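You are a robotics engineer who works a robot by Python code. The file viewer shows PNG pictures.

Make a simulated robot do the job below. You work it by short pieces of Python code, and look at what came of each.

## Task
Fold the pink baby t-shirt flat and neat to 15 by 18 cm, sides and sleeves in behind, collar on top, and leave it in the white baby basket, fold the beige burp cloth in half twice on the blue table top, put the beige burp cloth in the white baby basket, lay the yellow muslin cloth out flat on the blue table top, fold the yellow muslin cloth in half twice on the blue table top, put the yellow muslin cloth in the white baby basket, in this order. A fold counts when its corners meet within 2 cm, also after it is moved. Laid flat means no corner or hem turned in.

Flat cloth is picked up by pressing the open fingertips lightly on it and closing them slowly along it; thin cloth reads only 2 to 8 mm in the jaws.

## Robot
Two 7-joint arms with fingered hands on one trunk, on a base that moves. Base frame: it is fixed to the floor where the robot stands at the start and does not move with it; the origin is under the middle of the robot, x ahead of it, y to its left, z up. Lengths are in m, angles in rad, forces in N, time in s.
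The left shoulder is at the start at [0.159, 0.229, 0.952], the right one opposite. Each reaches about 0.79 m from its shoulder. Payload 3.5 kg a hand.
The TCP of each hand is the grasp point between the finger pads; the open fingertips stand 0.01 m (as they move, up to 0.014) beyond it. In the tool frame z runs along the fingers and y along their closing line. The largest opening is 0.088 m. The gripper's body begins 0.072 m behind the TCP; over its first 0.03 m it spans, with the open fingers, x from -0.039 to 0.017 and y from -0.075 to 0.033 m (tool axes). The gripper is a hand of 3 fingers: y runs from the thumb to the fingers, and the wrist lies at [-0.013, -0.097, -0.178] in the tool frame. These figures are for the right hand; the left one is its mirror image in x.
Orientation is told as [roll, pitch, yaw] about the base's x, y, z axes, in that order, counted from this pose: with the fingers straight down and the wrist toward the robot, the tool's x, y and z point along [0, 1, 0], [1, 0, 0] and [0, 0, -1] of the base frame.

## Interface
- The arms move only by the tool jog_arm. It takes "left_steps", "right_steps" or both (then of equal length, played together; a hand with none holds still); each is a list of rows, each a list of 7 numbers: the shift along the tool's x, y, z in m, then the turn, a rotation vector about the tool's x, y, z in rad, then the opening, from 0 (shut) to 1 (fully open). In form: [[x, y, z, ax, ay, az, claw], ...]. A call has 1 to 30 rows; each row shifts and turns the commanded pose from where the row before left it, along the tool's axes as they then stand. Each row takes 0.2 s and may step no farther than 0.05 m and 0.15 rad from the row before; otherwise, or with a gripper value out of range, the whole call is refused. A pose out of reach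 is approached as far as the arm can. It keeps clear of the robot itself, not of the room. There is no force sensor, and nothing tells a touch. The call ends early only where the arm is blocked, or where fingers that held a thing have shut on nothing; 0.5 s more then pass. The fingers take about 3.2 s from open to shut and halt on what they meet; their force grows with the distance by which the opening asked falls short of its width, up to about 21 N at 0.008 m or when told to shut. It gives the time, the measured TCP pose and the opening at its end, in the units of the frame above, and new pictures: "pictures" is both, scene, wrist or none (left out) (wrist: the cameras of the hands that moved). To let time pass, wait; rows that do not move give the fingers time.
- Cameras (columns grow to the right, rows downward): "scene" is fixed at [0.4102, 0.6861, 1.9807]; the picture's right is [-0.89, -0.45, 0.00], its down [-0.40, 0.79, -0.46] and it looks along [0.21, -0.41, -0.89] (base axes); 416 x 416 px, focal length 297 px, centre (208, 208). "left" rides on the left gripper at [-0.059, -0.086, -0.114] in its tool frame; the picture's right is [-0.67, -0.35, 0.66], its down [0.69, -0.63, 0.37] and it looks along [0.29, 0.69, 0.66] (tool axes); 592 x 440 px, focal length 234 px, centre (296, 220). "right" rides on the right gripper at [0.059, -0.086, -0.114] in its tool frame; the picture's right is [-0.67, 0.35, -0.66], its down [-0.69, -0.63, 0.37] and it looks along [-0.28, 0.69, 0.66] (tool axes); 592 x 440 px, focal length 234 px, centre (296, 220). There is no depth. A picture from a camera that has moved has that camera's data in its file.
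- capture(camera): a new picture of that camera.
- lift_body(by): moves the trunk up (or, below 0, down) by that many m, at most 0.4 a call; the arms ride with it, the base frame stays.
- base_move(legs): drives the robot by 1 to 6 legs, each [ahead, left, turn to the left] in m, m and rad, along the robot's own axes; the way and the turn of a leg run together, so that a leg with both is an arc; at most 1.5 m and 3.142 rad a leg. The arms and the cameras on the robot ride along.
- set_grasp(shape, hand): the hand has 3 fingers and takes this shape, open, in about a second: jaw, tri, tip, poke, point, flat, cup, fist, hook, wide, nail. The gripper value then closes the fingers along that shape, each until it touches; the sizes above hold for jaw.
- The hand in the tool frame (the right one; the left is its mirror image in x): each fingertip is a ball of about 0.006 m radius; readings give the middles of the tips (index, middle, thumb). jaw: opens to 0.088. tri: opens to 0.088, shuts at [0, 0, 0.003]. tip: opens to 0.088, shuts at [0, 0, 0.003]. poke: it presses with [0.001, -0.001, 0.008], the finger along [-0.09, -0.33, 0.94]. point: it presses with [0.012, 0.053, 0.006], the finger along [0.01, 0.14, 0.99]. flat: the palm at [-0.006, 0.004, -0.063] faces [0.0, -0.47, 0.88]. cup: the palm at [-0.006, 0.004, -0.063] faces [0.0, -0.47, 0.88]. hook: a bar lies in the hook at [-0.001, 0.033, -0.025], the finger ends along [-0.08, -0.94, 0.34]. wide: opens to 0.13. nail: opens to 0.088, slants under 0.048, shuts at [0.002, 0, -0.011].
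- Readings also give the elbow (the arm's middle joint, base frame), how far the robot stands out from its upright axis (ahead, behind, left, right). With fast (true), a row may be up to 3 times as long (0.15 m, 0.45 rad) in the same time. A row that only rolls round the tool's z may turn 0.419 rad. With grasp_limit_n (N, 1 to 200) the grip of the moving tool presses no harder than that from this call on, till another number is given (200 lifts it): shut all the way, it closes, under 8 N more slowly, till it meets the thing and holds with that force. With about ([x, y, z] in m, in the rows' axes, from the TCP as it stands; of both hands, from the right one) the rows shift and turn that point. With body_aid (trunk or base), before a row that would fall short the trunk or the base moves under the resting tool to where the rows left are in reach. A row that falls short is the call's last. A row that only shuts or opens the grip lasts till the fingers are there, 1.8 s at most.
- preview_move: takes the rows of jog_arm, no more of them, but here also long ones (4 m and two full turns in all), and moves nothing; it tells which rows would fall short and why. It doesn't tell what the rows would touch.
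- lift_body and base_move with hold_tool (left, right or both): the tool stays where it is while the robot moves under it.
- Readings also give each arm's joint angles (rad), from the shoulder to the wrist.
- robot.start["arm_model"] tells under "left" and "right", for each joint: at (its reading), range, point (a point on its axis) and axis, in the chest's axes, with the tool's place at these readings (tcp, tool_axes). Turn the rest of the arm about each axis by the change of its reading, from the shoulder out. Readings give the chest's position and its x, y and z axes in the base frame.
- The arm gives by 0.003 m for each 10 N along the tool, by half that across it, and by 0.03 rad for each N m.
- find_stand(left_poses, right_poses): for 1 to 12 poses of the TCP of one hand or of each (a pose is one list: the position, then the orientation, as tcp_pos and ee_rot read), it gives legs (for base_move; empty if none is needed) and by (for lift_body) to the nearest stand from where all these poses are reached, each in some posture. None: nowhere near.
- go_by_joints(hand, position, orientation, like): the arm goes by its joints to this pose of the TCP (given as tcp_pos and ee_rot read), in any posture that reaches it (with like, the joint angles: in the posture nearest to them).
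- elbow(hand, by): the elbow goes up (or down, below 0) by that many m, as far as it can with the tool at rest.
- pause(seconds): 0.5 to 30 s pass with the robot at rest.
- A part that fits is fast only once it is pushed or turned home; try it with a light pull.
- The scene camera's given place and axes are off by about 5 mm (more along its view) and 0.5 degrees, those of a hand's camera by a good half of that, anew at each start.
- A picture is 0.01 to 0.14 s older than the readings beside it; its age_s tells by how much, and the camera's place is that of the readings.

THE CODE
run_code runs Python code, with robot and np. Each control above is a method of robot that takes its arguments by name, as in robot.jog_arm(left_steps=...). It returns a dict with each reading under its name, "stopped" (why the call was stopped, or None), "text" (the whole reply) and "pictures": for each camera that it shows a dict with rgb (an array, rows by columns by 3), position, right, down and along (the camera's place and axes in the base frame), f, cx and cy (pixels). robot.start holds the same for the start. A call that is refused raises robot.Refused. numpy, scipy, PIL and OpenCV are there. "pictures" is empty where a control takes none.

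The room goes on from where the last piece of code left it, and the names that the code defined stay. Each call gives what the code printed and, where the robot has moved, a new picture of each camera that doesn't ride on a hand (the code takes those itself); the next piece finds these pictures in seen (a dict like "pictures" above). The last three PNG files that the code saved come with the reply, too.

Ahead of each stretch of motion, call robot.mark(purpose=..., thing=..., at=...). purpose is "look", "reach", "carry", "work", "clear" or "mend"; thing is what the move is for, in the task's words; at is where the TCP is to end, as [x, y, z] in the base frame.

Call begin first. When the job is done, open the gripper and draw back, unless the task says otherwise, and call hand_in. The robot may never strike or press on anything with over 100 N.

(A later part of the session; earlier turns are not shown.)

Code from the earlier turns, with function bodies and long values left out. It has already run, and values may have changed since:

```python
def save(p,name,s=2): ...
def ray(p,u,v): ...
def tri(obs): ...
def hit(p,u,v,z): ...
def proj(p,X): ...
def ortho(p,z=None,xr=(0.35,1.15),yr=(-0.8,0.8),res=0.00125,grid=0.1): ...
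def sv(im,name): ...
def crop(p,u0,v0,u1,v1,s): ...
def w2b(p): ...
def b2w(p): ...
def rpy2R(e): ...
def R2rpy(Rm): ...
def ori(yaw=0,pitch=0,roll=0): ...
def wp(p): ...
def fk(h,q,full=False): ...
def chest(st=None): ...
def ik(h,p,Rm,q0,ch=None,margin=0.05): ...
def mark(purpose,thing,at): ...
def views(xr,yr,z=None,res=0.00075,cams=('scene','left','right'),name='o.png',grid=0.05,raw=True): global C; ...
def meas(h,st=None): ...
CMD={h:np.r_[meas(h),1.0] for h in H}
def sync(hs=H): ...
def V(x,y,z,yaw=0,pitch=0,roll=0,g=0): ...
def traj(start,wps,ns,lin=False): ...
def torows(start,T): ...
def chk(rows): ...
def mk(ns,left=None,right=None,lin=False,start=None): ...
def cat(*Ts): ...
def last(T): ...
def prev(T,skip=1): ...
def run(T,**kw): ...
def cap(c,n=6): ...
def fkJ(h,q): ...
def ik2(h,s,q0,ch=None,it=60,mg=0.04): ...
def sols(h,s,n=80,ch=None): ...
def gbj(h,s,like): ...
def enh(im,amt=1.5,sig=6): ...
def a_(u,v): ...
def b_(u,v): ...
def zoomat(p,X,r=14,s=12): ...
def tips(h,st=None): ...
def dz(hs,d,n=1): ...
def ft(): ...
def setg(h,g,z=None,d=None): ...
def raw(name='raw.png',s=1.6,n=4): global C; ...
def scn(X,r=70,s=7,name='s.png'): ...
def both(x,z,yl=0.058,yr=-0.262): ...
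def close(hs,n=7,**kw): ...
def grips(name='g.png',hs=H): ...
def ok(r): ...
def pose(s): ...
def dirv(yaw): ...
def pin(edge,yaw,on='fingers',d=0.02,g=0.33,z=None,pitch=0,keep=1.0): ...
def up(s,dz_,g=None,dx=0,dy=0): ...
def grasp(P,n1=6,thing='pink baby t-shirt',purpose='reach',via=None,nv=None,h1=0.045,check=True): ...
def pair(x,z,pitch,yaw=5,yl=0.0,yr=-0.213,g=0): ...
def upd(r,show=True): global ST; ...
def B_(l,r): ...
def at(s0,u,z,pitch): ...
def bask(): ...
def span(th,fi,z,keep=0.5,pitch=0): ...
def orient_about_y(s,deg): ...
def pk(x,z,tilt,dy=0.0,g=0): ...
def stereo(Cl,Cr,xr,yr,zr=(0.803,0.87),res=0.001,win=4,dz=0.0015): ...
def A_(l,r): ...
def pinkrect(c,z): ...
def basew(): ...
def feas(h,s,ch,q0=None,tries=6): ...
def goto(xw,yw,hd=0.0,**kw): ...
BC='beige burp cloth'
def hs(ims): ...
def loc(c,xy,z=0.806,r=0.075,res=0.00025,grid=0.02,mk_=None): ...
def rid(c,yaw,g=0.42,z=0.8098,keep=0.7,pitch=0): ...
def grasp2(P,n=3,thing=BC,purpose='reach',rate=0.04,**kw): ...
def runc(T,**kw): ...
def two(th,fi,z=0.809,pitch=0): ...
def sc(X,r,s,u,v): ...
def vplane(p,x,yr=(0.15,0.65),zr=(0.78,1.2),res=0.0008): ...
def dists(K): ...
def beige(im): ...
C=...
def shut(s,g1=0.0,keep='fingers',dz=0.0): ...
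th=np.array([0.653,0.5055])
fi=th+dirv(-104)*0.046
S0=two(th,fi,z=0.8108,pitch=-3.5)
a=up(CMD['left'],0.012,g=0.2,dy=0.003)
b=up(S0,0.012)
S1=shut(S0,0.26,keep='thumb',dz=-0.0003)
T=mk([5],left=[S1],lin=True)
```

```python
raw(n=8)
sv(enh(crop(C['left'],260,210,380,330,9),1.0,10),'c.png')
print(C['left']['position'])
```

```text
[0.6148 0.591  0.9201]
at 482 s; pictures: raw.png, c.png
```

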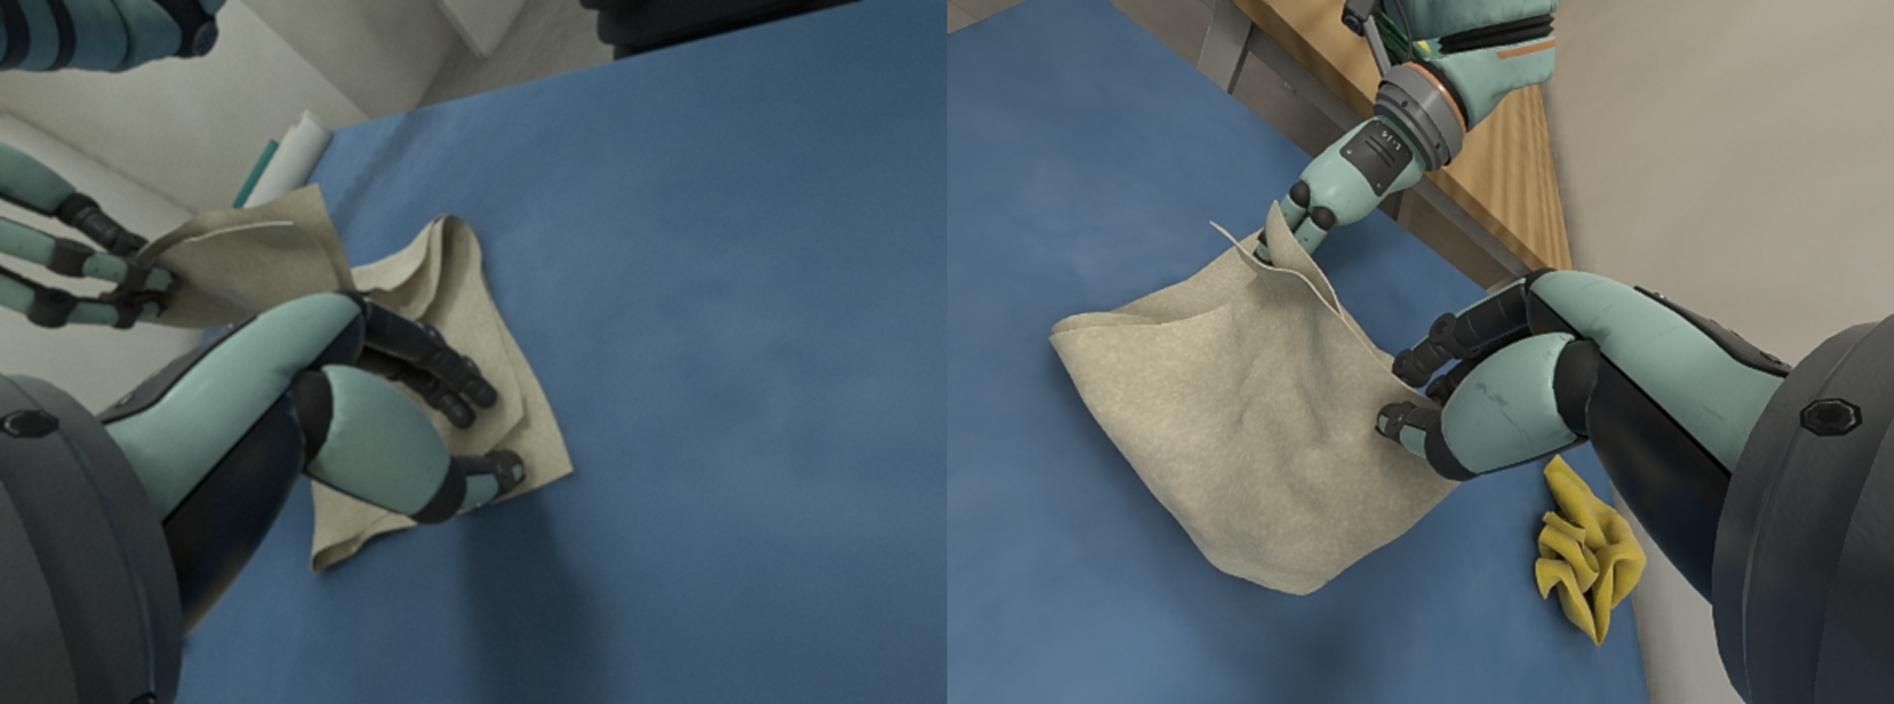

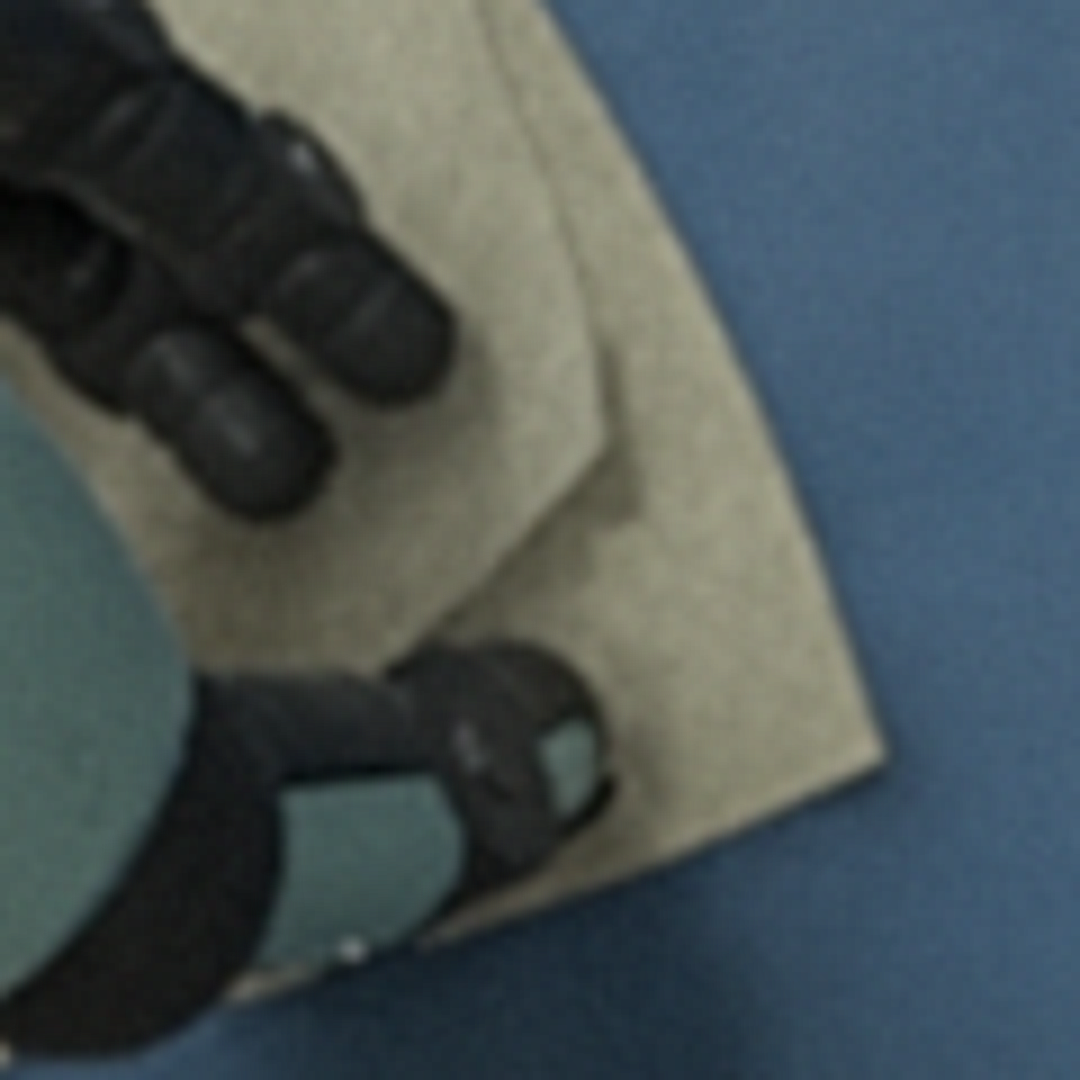

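```python
S2=shut(S1,0.0,keep='fingers',dz=-0.0008);S2[3]=-99;S2[4]=-5;S2[0]-=0.001
print(S2)
T=cat(mk([6],left=[S2],lin=True),{'left':np.array([S2])});r=runc(T)
ft();raw(n=6)
sv(enh(crop(C['left'],260,210,380,330,9),1.0,10),'c.png')
```

```text
[  0.645    0.4775   0.8097 -99.      -5.       0.       0.    ]
t=483.8 stopped: None
  left [0.6456 0.4778 0.8117] [  0.1  -4.9 -99.1] w 0.0 elb [0.478 0.786 0.913] q [1.019, 0.85, -0.595, 1.798, 2.147, -1.613, -0.333]
  right [0.6969 0.3372 0.9261] [ 0.1  0.1 70.1] w 0.0042 elb [ 0.535 -0.003  1.043] q [1.567, 0.918, -0.949, 1.763, 1.984, -1.363, 0.319]
   err left [ 0.6  0.3  2.  -0.1  0.1  0.1]
   left [-0.0052  0.0043  0.0043  0.0102  0.0017  0.0043  0.0017 -0.0027  0.0029] tipz [0.8078 0.8076 0.8086]
   right [ 0.0103  0.0064  0.003  -0.0086  0.0081  0.0028  0.0038 -0.003   0.    ] tipz [0.9231 0.9233 0.9261]
at 484 s; pictures: scene, raw.png, c.png
```

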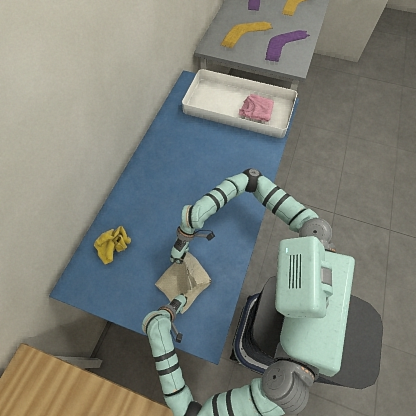

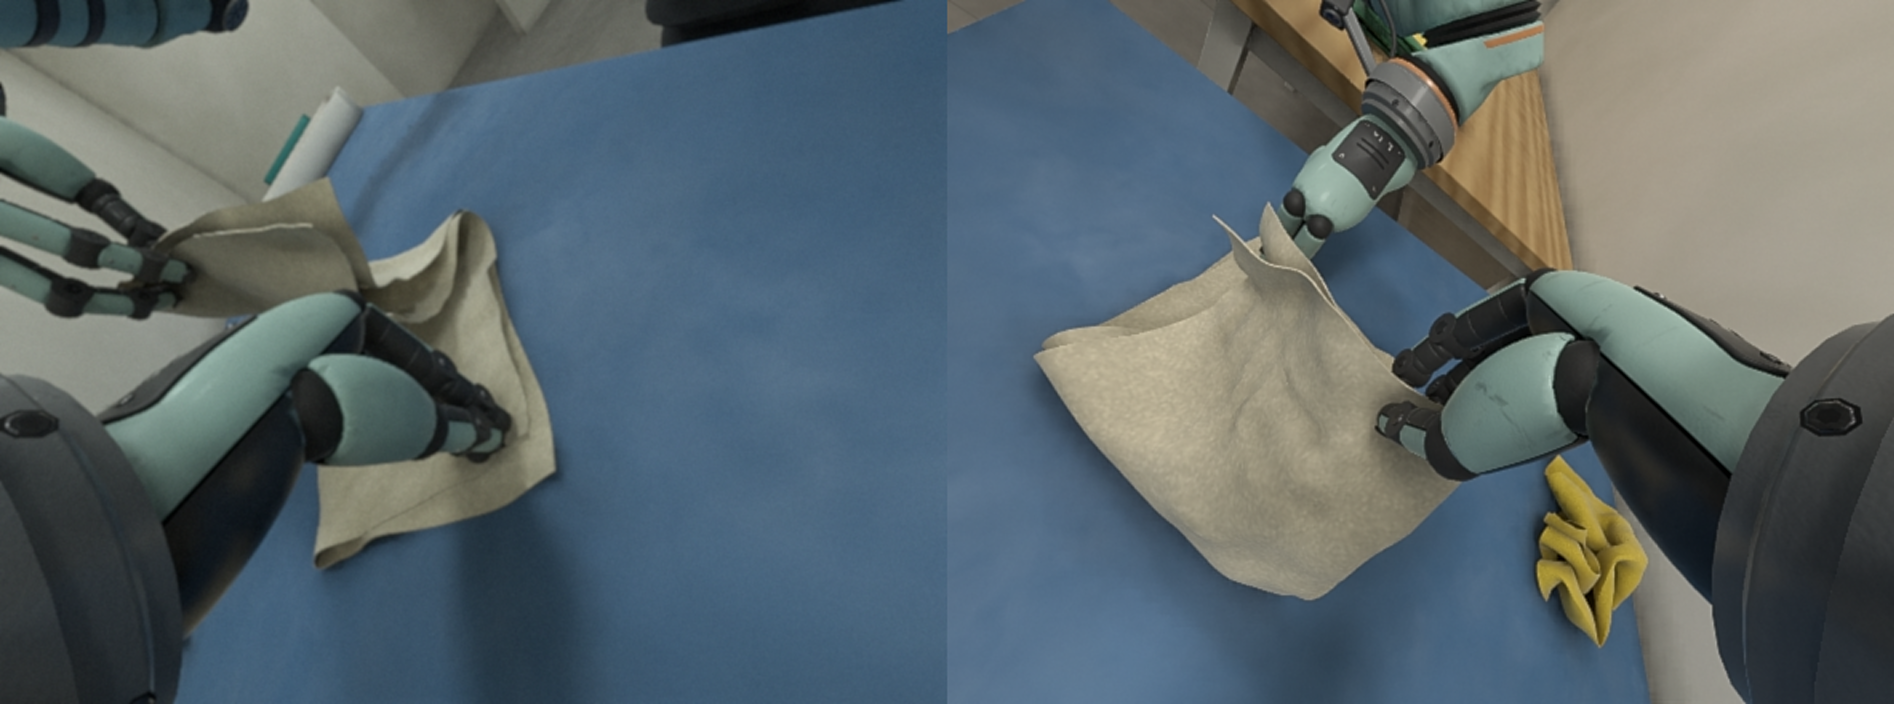

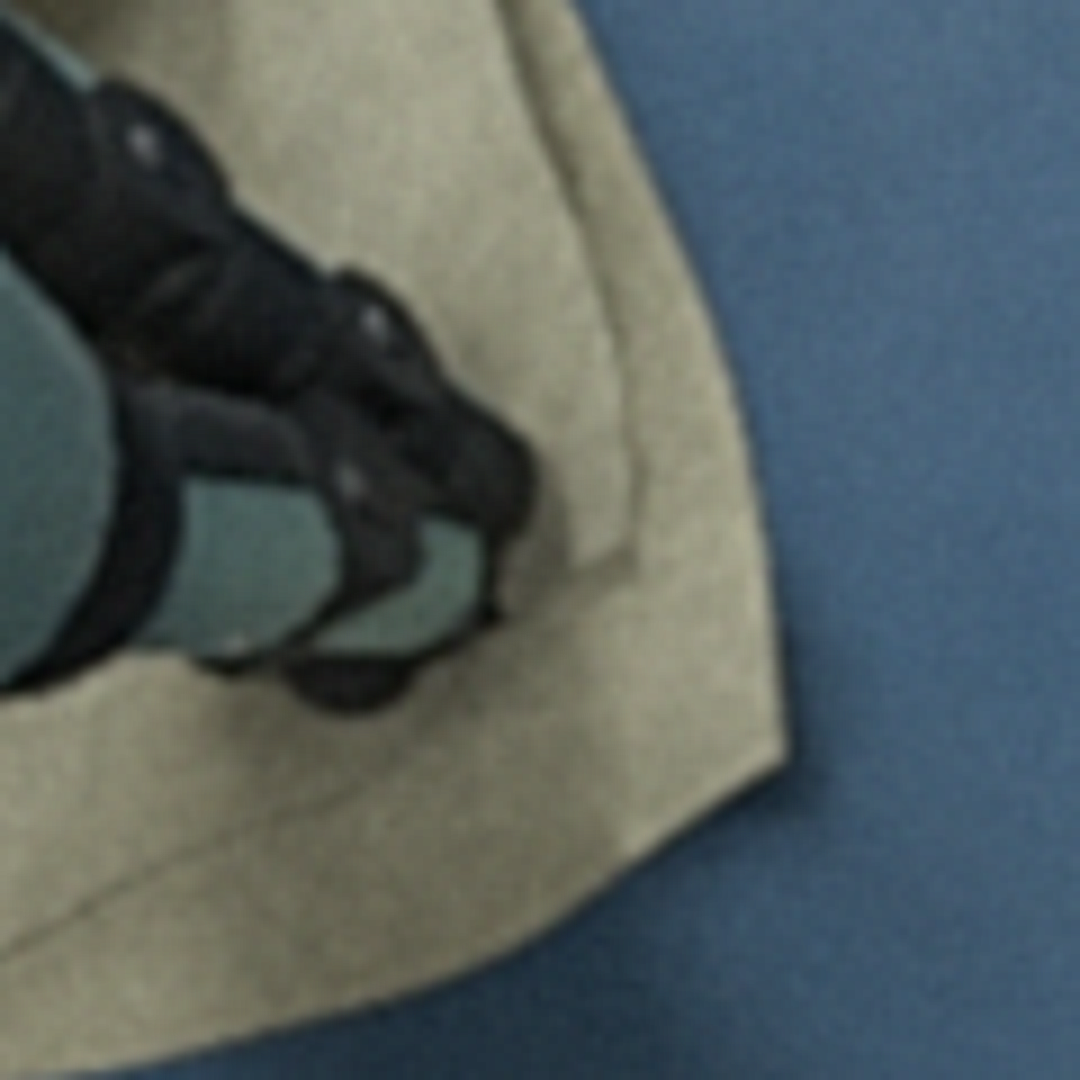

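```python
a=V(0.646,0.479,0.826,-99,-4,0,0.0);b=V(0.643,0.487,0.875,-104,0,0,0.5)
mark('mend',BC,b[:3])
T=mk([2,6],left=[a,b]);r=runc(T)
ft();raw(n=6)
sv(enh(loc('left',(0.65,0.45),r=0.1,res=0.00025)),'o.png')
```

```text
t=486.3 stopped: None
  left [0.6438 0.4873 0.8742] [  -0.2    0.1 -103.9] w 0.0401 elb [0.503 0.788 0.963] q [1.206, 0.923, -0.632, 1.813, 2.334, -1.768, -0.22]
  right [0.6974 0.3373 0.926 ] [ 0.2  0.1 70.1] w 0.0042 elb [ 0.535 -0.003  1.043] q [1.569, 0.92, -0.949, 1.766, 1.984, -1.365, 0.323]
   err left [ 0.8  0.3 -0.8  0.1  0.1 -0.2]
   left [-0.0049  0.0283  0.0023  0.0087  0.0277  0.0032  0.0005 -0.0279  0.0032] tipz [0.8719 0.8709 0.8711]
   right [ 0.0103  0.0064  0.003  -0.0086  0.0081  0.0028  0.0038 -0.003   0.    ] tipz [0.923  0.9231 0.926 ]
at 486 s; pictures: scene, raw.png, o.png
```

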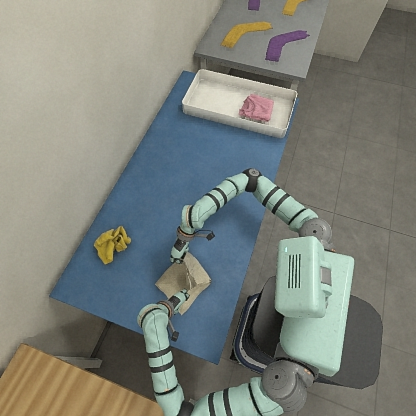

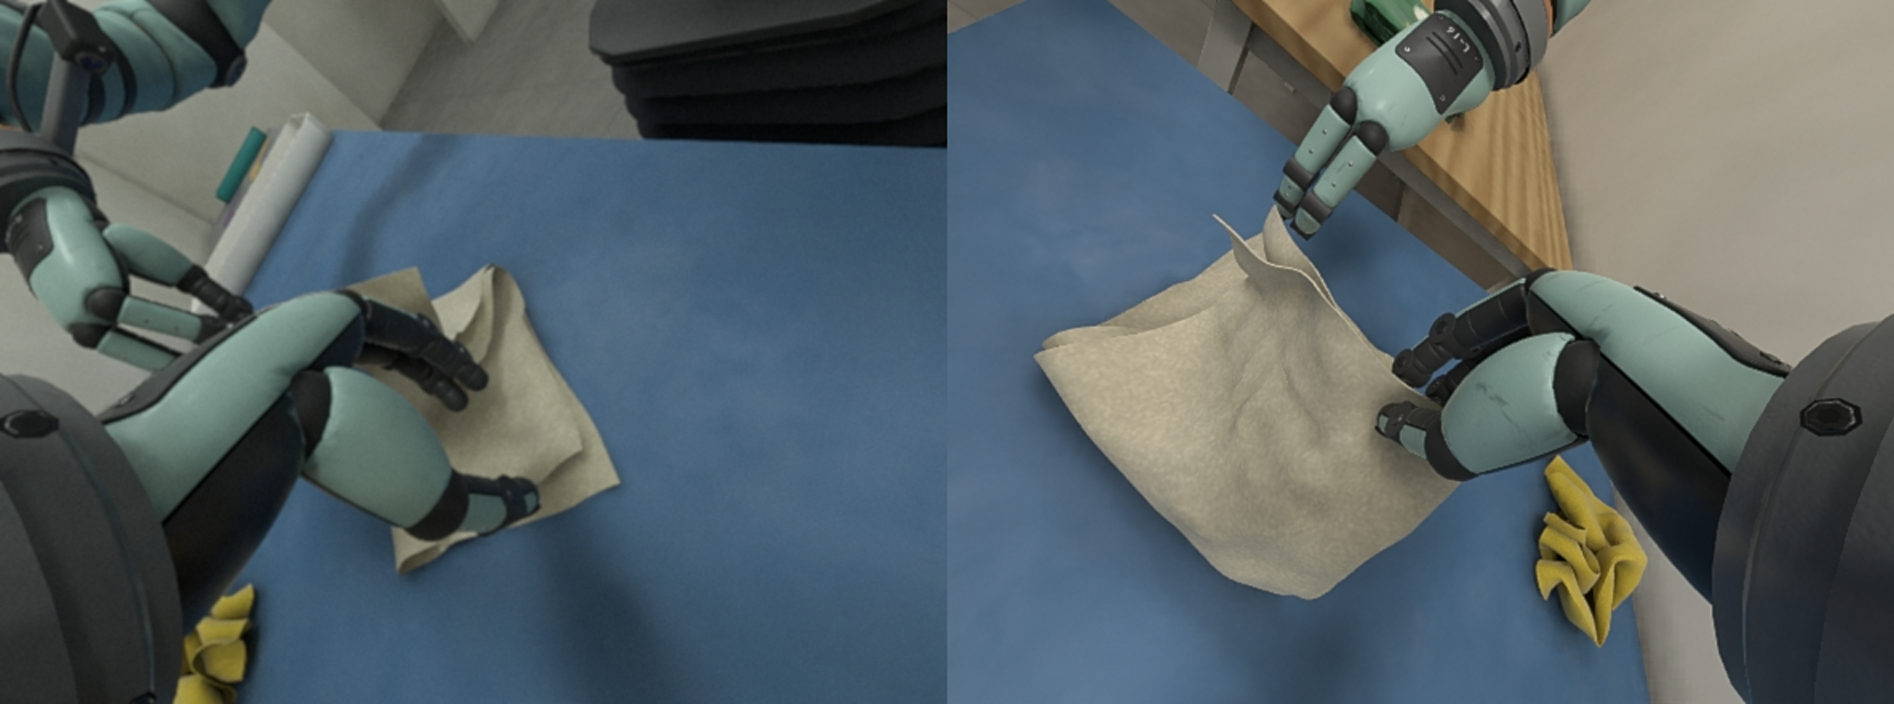

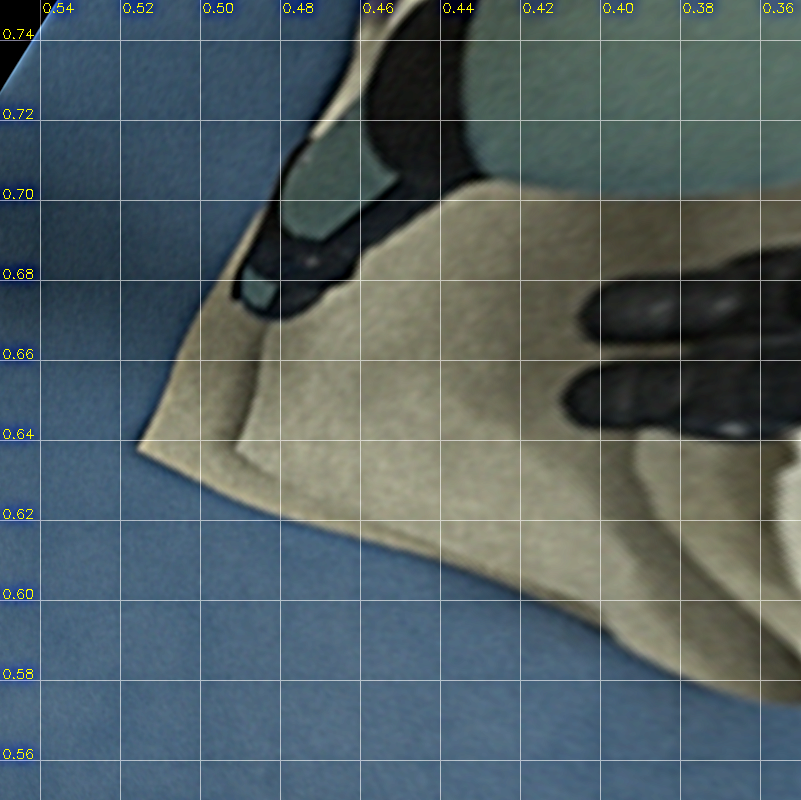

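```python
sv(np.hstack([enh(crop(C['left'],200,140,350,290,6)),enh(crop(C['right'],130,100,280,250,6))]),'c.png')
scn((0.63,0.41,0.88),r=40,s=12)
print('B',tri([(C['left'],416/1.6,267/1.6),(C['right'],(1213-947)/1.6,214/1.6)]))
```

```text
B (array([0.6058, 0.407 , 0.8973]), [0.0042, 0.0042])
at 486 s; pictures: c.png, s.png
```

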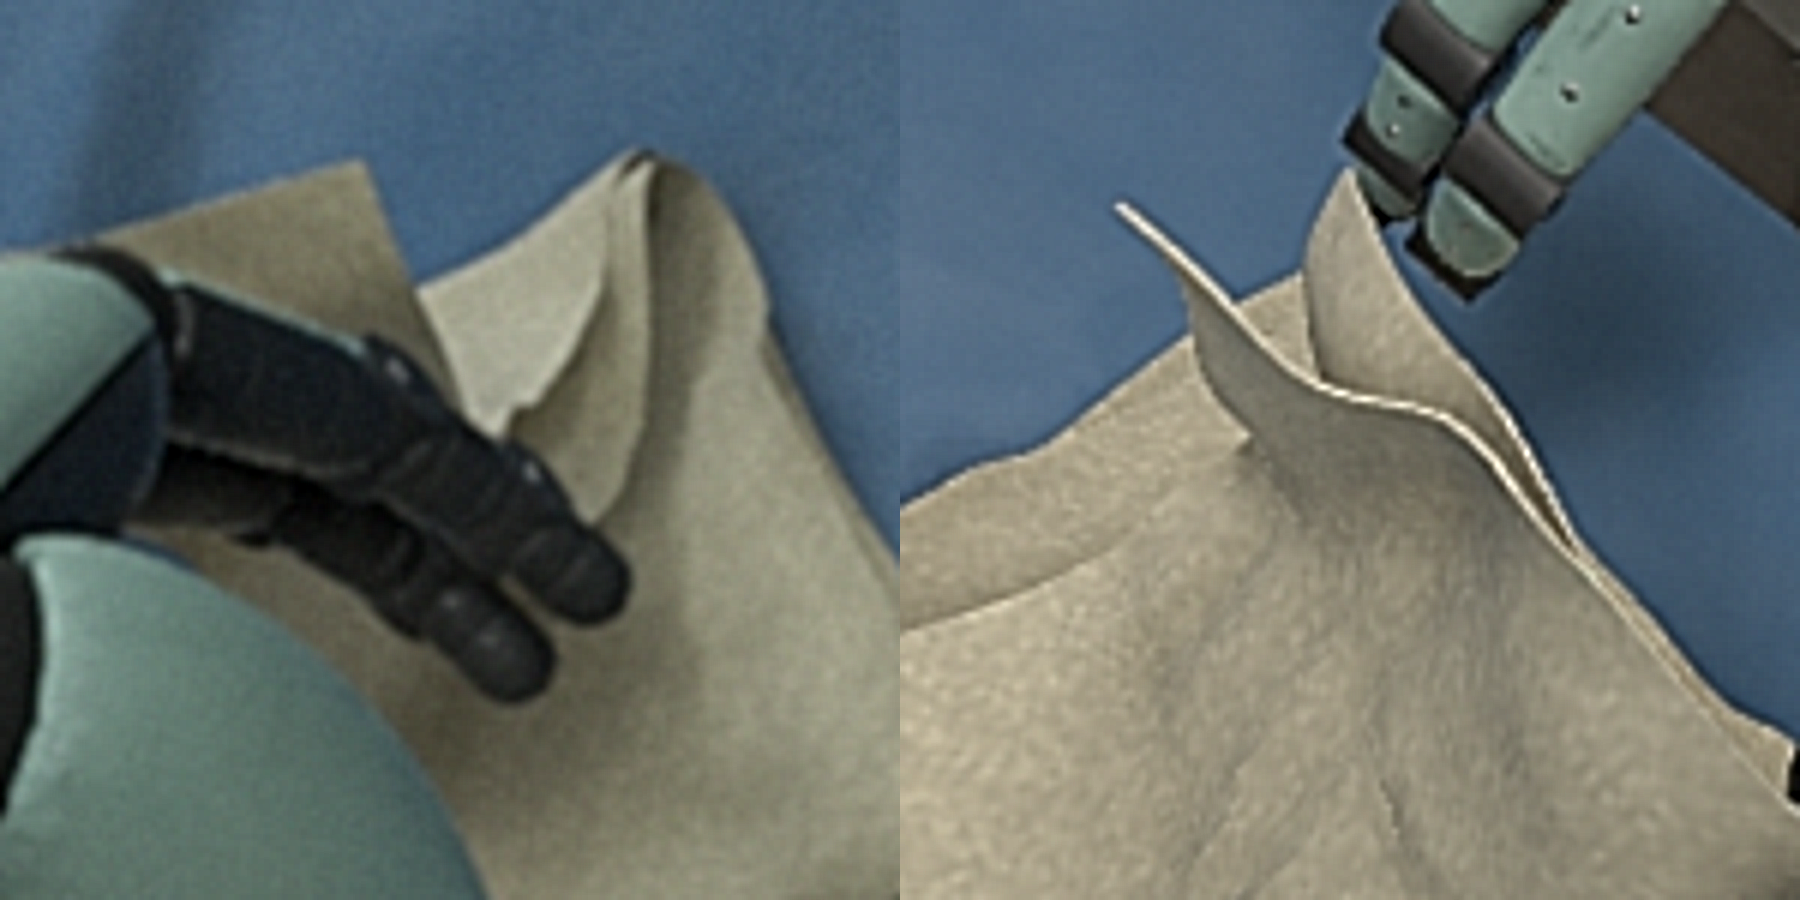

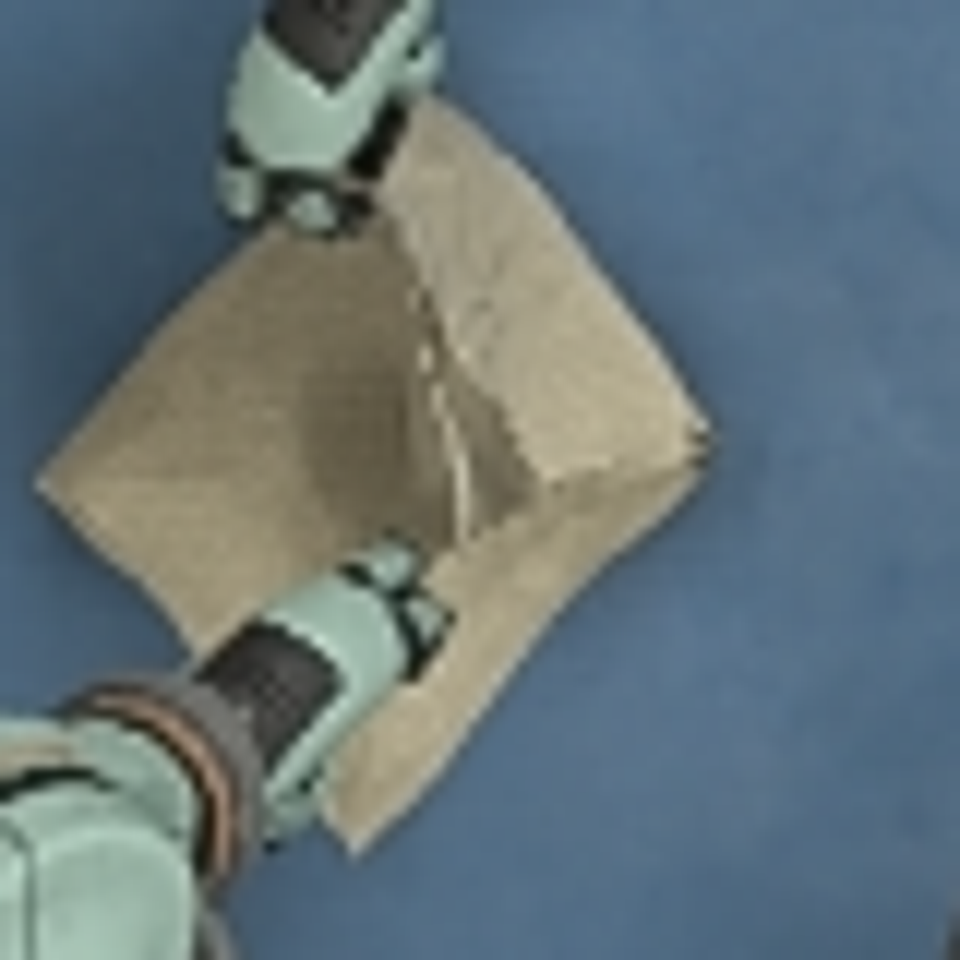

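```python
print('D',tri([sc((0.63,0.41,0.88),40,12,465,540),(C['right'],130+(1349-900)/6,100+170/6)]))
print('B',tri([sc((0.63,0.41,0.88),40,12,540,505),(C['right'],130+(1118-900)/6,100+203/6),(C['left'],200+361/6,140+160/6)]))
a=V(0.641,0.485,0.915,-106,0,0,0.62);b=V(0.636,0.45,0.935,-108,0,0,0.7);c_=V(0.630,0.405,0.925,-110,0,0,0.7)
T=mk([2,2,3],left=[a,b,c_]);r=prev(T)
if ok(r):
    mark('mend',BC,c_[:3]);r=runc(T);raw(n=6)
    sv(np.hstack([enh(crop(C['left'],200,170,380,350,5)),enh(crop(C['right'],110,80,290,260,5))]),'c.png')
```

```text
D (array([0.625 , 0.4311, 0.8999]), [0.0041, 0.0041])
B (array([0.6078, 0.4105, 0.897 ]), [0.0051, 0.0067, 0.0025])
left n 7 max step (np.float64(0.023), np.float64(0.022))
every row is in reach
left fingertips at the last pose, as now bent (base frame): [[0.565, 0.453, 0.921], [0.579, 0.45, 0.921], [0.582, 0.506, 0.921]]
t=488.1 stopped: None
  left [0.6306 0.4042 0.9241] [  -0.2    0.2 -110.2] w 0.0617 elb [0.547 0.725 0.997] q [1.449, 0.759, -0.742, 1.749, 2.377, -1.782, -0.11]
  right [0.6974 0.3368 0.926 ] [ 0.2  0.1 70.1] w 0.0042 elb [ 0.535 -0.003  1.043] q [1.569, 0.92, -0.949, 1.766, 1.984, -1.365, 0.325]
   err left [ 0.6 -0.8 -0.9 -0.2  0.2 -0.2]
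at 488 s; pictures: scene, raw.png, c.png
```

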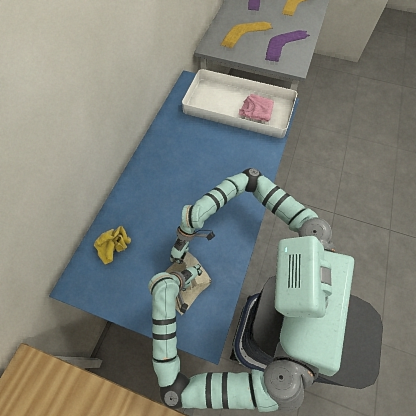

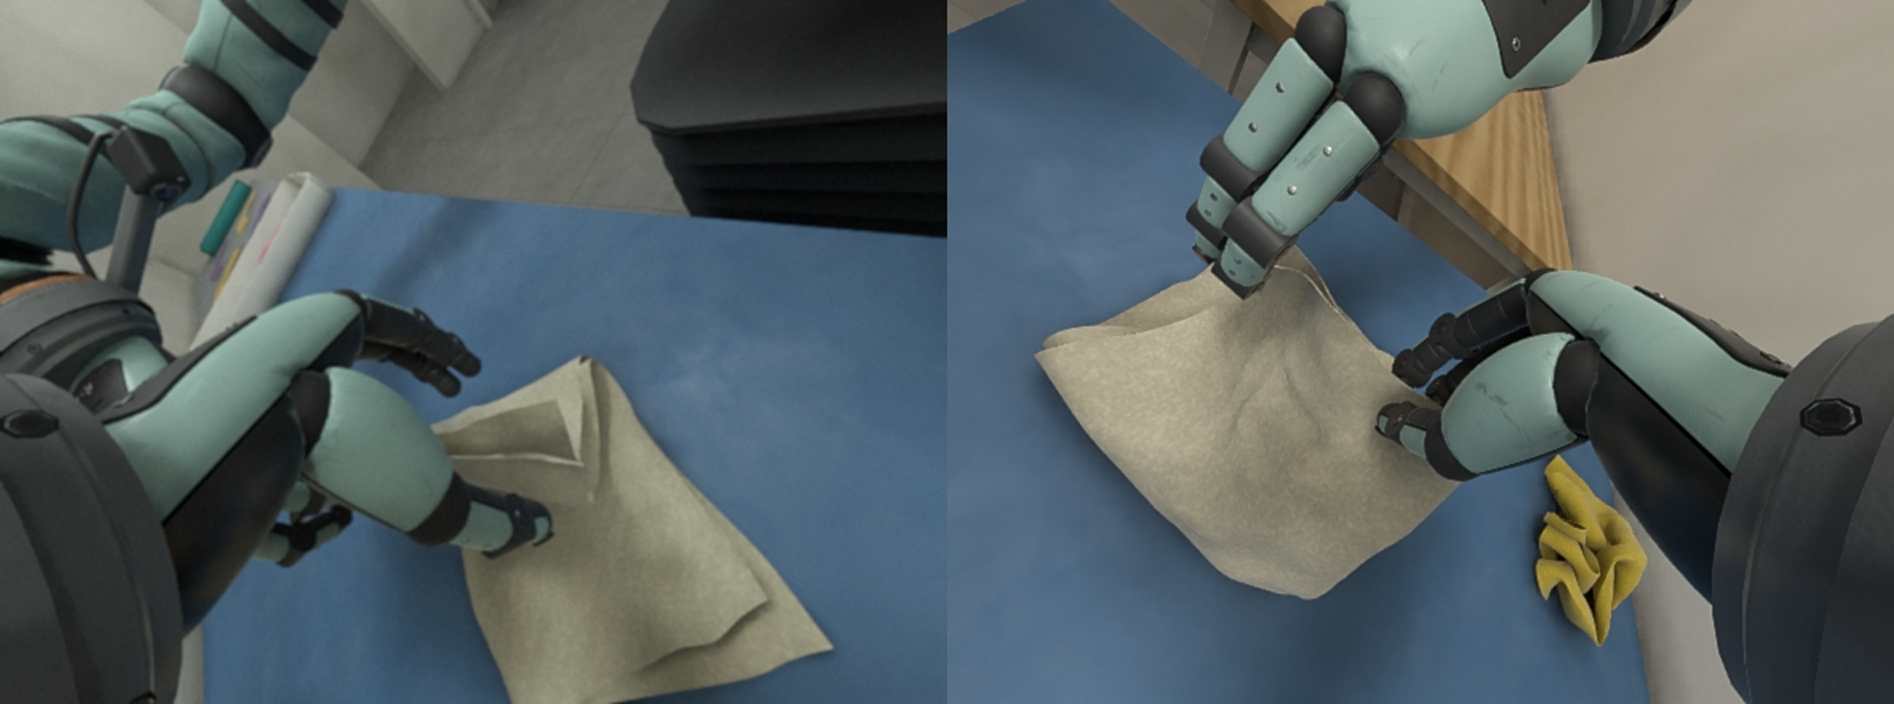

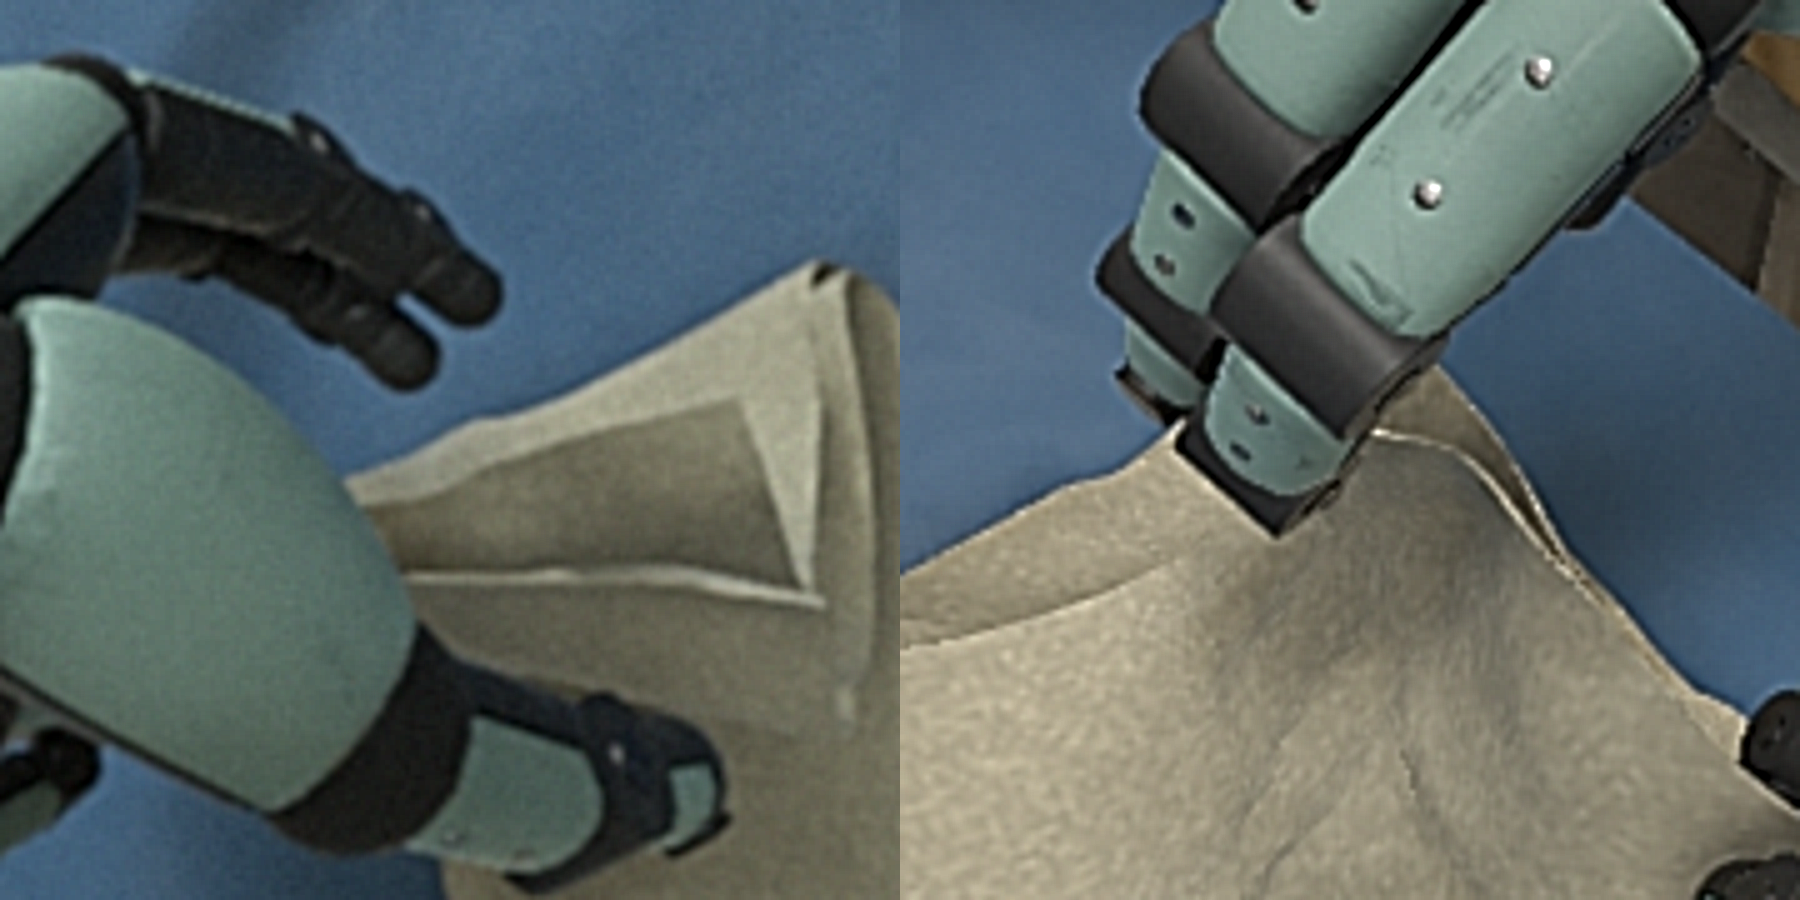

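```python
for z in (0.89,0.897,0.905):
    print(z,'B',hit(C['left'],348,250,z),'D',hit(C['left'],364.4,290.8,z),'edgeB',hit(C['left'],200+370/5,170+505/5,z+0.01),'edgeD',hit(C['left'],200+420/5,170+578/5,z+0.01))
pc=dict(C['left']);pc['position']=np.array([0,0,0.])
print(tips('left'))
sv(enh(loc('left',(0.63,0.41),z=0.898,r=0.07,res=0.0002,grid=0.01)),'o.png')
print('A',hit(C['left'],833/1.6,649/1.6,0.806),'C',hit(C['left'],769/1.6,600/1.6,0.81))
```

```text
0.89 B [0.6097 0.4033 0.89  ] D [0.6268 0.4303 0.89  ] edgeB [0.659  0.3565 0.9   ] edgeD [0.6613 0.3755 0.9   ]
0.897 B [0.6095 0.408  0.897 ] D [0.6258 0.4338 0.897 ] edgeB [0.6563 0.3639 0.907 ] edgeD [0.6585 0.3819 0.907 ]
0.905 B [0.6092 0.4134 0.905 ] D [0.6247 0.4377 0.905 ] edgeB [0.6532 0.3724 0.915 ] edgeD [0.6553 0.3893 0.915 ]
[[0.6129 0.3714 0.921 ]
 [0.6264 0.3665 0.921 ]
 [0.643  0.4398 0.9218]]
A [0.6379 0.5146 0.806 ] C [0.6368 0.4926 0.81  ]
at 488 s; pictures: o.png
```

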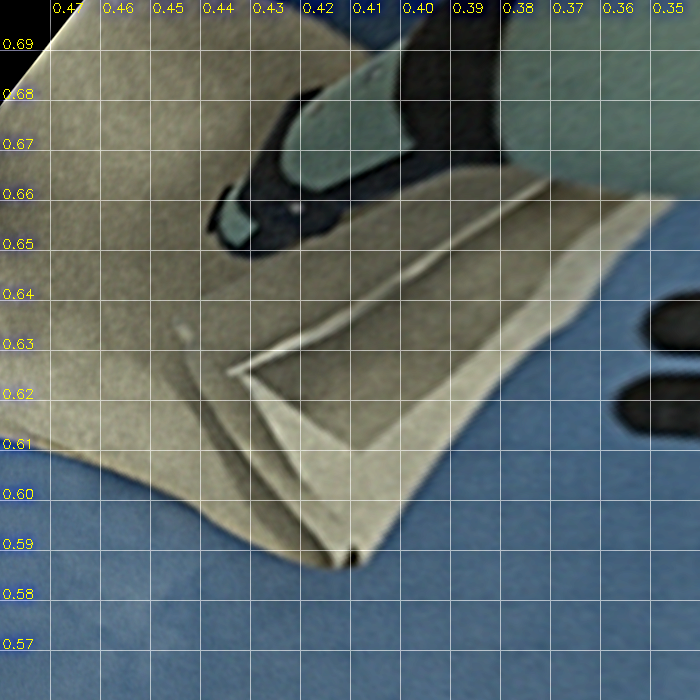

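```python
a=V(0.640,0.402,0.885,-110,0,0,0.68);b=V(0.641,0.401,0.884,-110,0,0,0.0)
mark('mend',BC,b[:3])
T=mk([3],left=[a]);T=cat(T,mk([11],left=[b],lin=True,start=last(T)));T=cat(T,{'left':np.array([b])});r=runc(T);ft();raw(n=6)
sv(np.hstack([enh(crop(C['left'],200,170,380,350,5)),enh(crop(C['right'],110,80,290,260,5))]),'c.png')
```

```text
t=493.4 stopped: None
  left [0.6417 0.4004 0.883 ] [  -0.1    0.1 -110.2] w 0.0046 elb [0.543 0.719 0.967] q [1.367, 0.703, -0.74, 1.703, 2.283, -1.772, -0.178]
  right [0.6973 0.3371 0.9258] [ 0.2  0.1 70.1] w 0.0042 elb [ 0.536 -0.003  1.043] q [1.571, 0.92, -0.949, 1.768, 1.984, -1.365, 0.325]
   err left [ 0.7 -0.6 -1.  -0.2  0.1 -0.1]
   left [-0.0053  0.005   0.0031  0.0089  0.0075  0.0015  0.0017 -0.0044  0.0002] tipz [0.8799 0.8815 0.8828]
   right [ 0.0103  0.0064  0.003  -0.0086  0.0081  0.0028  0.0038 -0.003   0.    ] tipz [0.9228 0.9229 0.9258]
at 494 s; pictures: scene, raw.png, c.png
```

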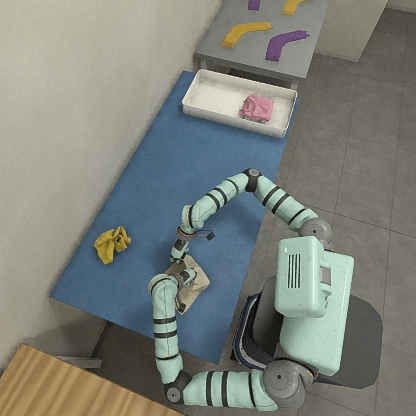

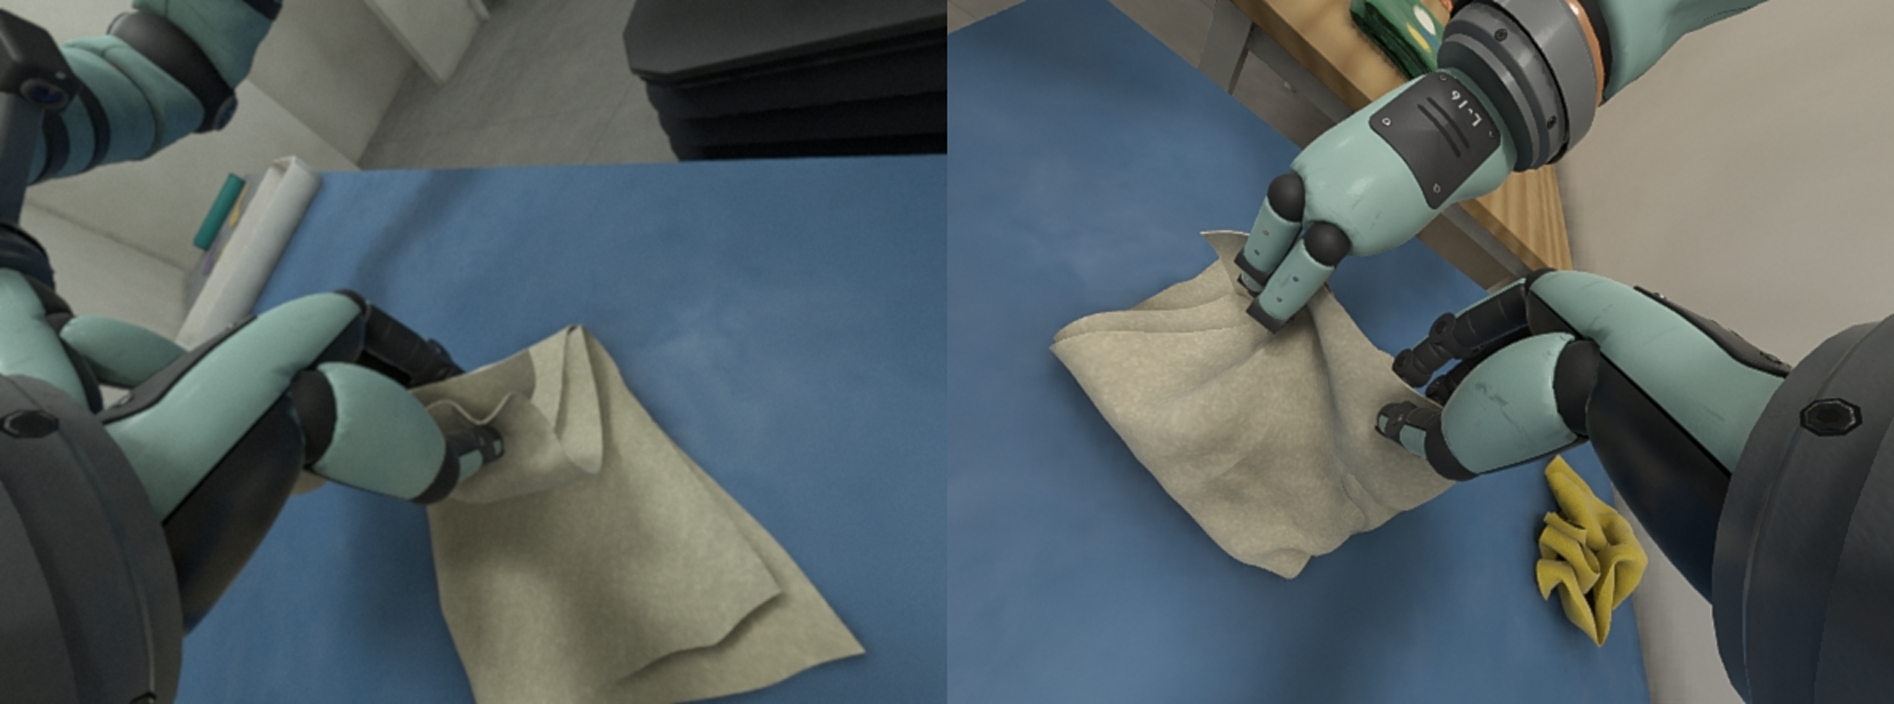

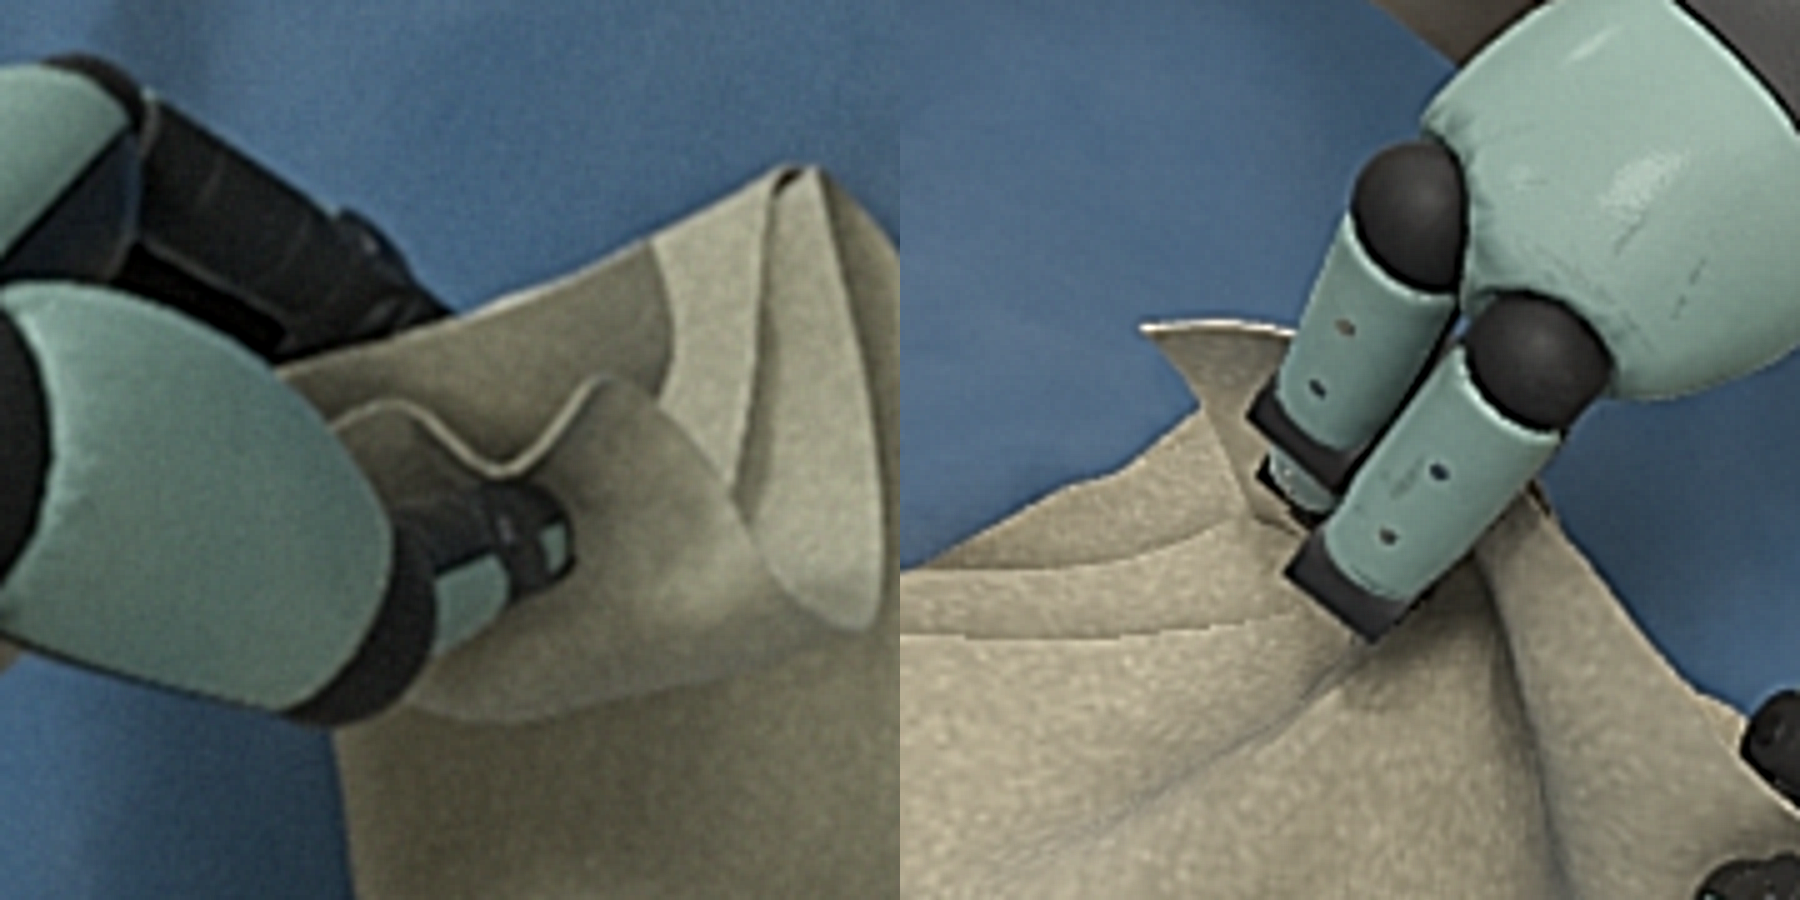

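```python
print('B',tri([(C['left'],330,218),(C['right'],158.2,145.4)]))
def pl(p,u,v,P0,n):
    d=ray(p,u,v);return p['position']+d*((P0-p['position'])@n)/(d@n)
n_=np.r_[dirv(70),0];P0=np.array([0.641,0.401,0.884])
for off in (-0.01,0,0.01):
    print(off,'D',pl(C['left'],200+612/5,170+376/5,P0+off*n_,n_),'B',pl(C['left'],330,218,P0+off*n_,n_))
Lw=[V(0.628,0.405,0.94,-106),V(0.615,0.44,1.04,-98),V(0.61,0.47,1.14,-90)]
Rw=[V(0.708,0.362,0.955,74),V(0.708,0.425,1.04,82),V(0.705,0.47,1.137,90)]
T=mk([4,5,5],left=Lw,right=Rw);r=prev(T)
print(np.linalg.norm(T['left'][:,:3]-T['right'][:,:3],axis=1).round(3))
```

```text
B (array([0.6047, 0.4019, 0.8875]), [0.0039, 0.0039])
-0.01 D [0.6266 0.3956 0.8724] B [0.6085 0.4022 0.8875]
0 D [0.6255 0.4067 0.8856] B [0.6094 0.4125 0.8991]
0.01 D [0.6244 0.4177 0.8989] B [0.6102 0.4229 0.9108]
left n 14 max step (np.float64(0.028), np.float64(0.037))
right n 14 max step (np.float64(0.028), np.float64(0.037))
every row is in reach
left fingertips at the last pose, as now bent (base frame): [[0.545, 0.534, 1.136], [0.558, 0.536, 1.137], [0.55, 0.544, 1.139]]
right fingertips at the last pose, as now bent (base frame): [[0.632, 0.558, 1.134], [0.65, 0.562, 1.134], [0.639, 0.549, 1.137]]
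[0.094 0.093 0.092 0.092 0.091 0.091 0.092 0.093 0.094 0.095 0.095 0.095 0.095 0.095]
at 494 s; pictures: scene
```

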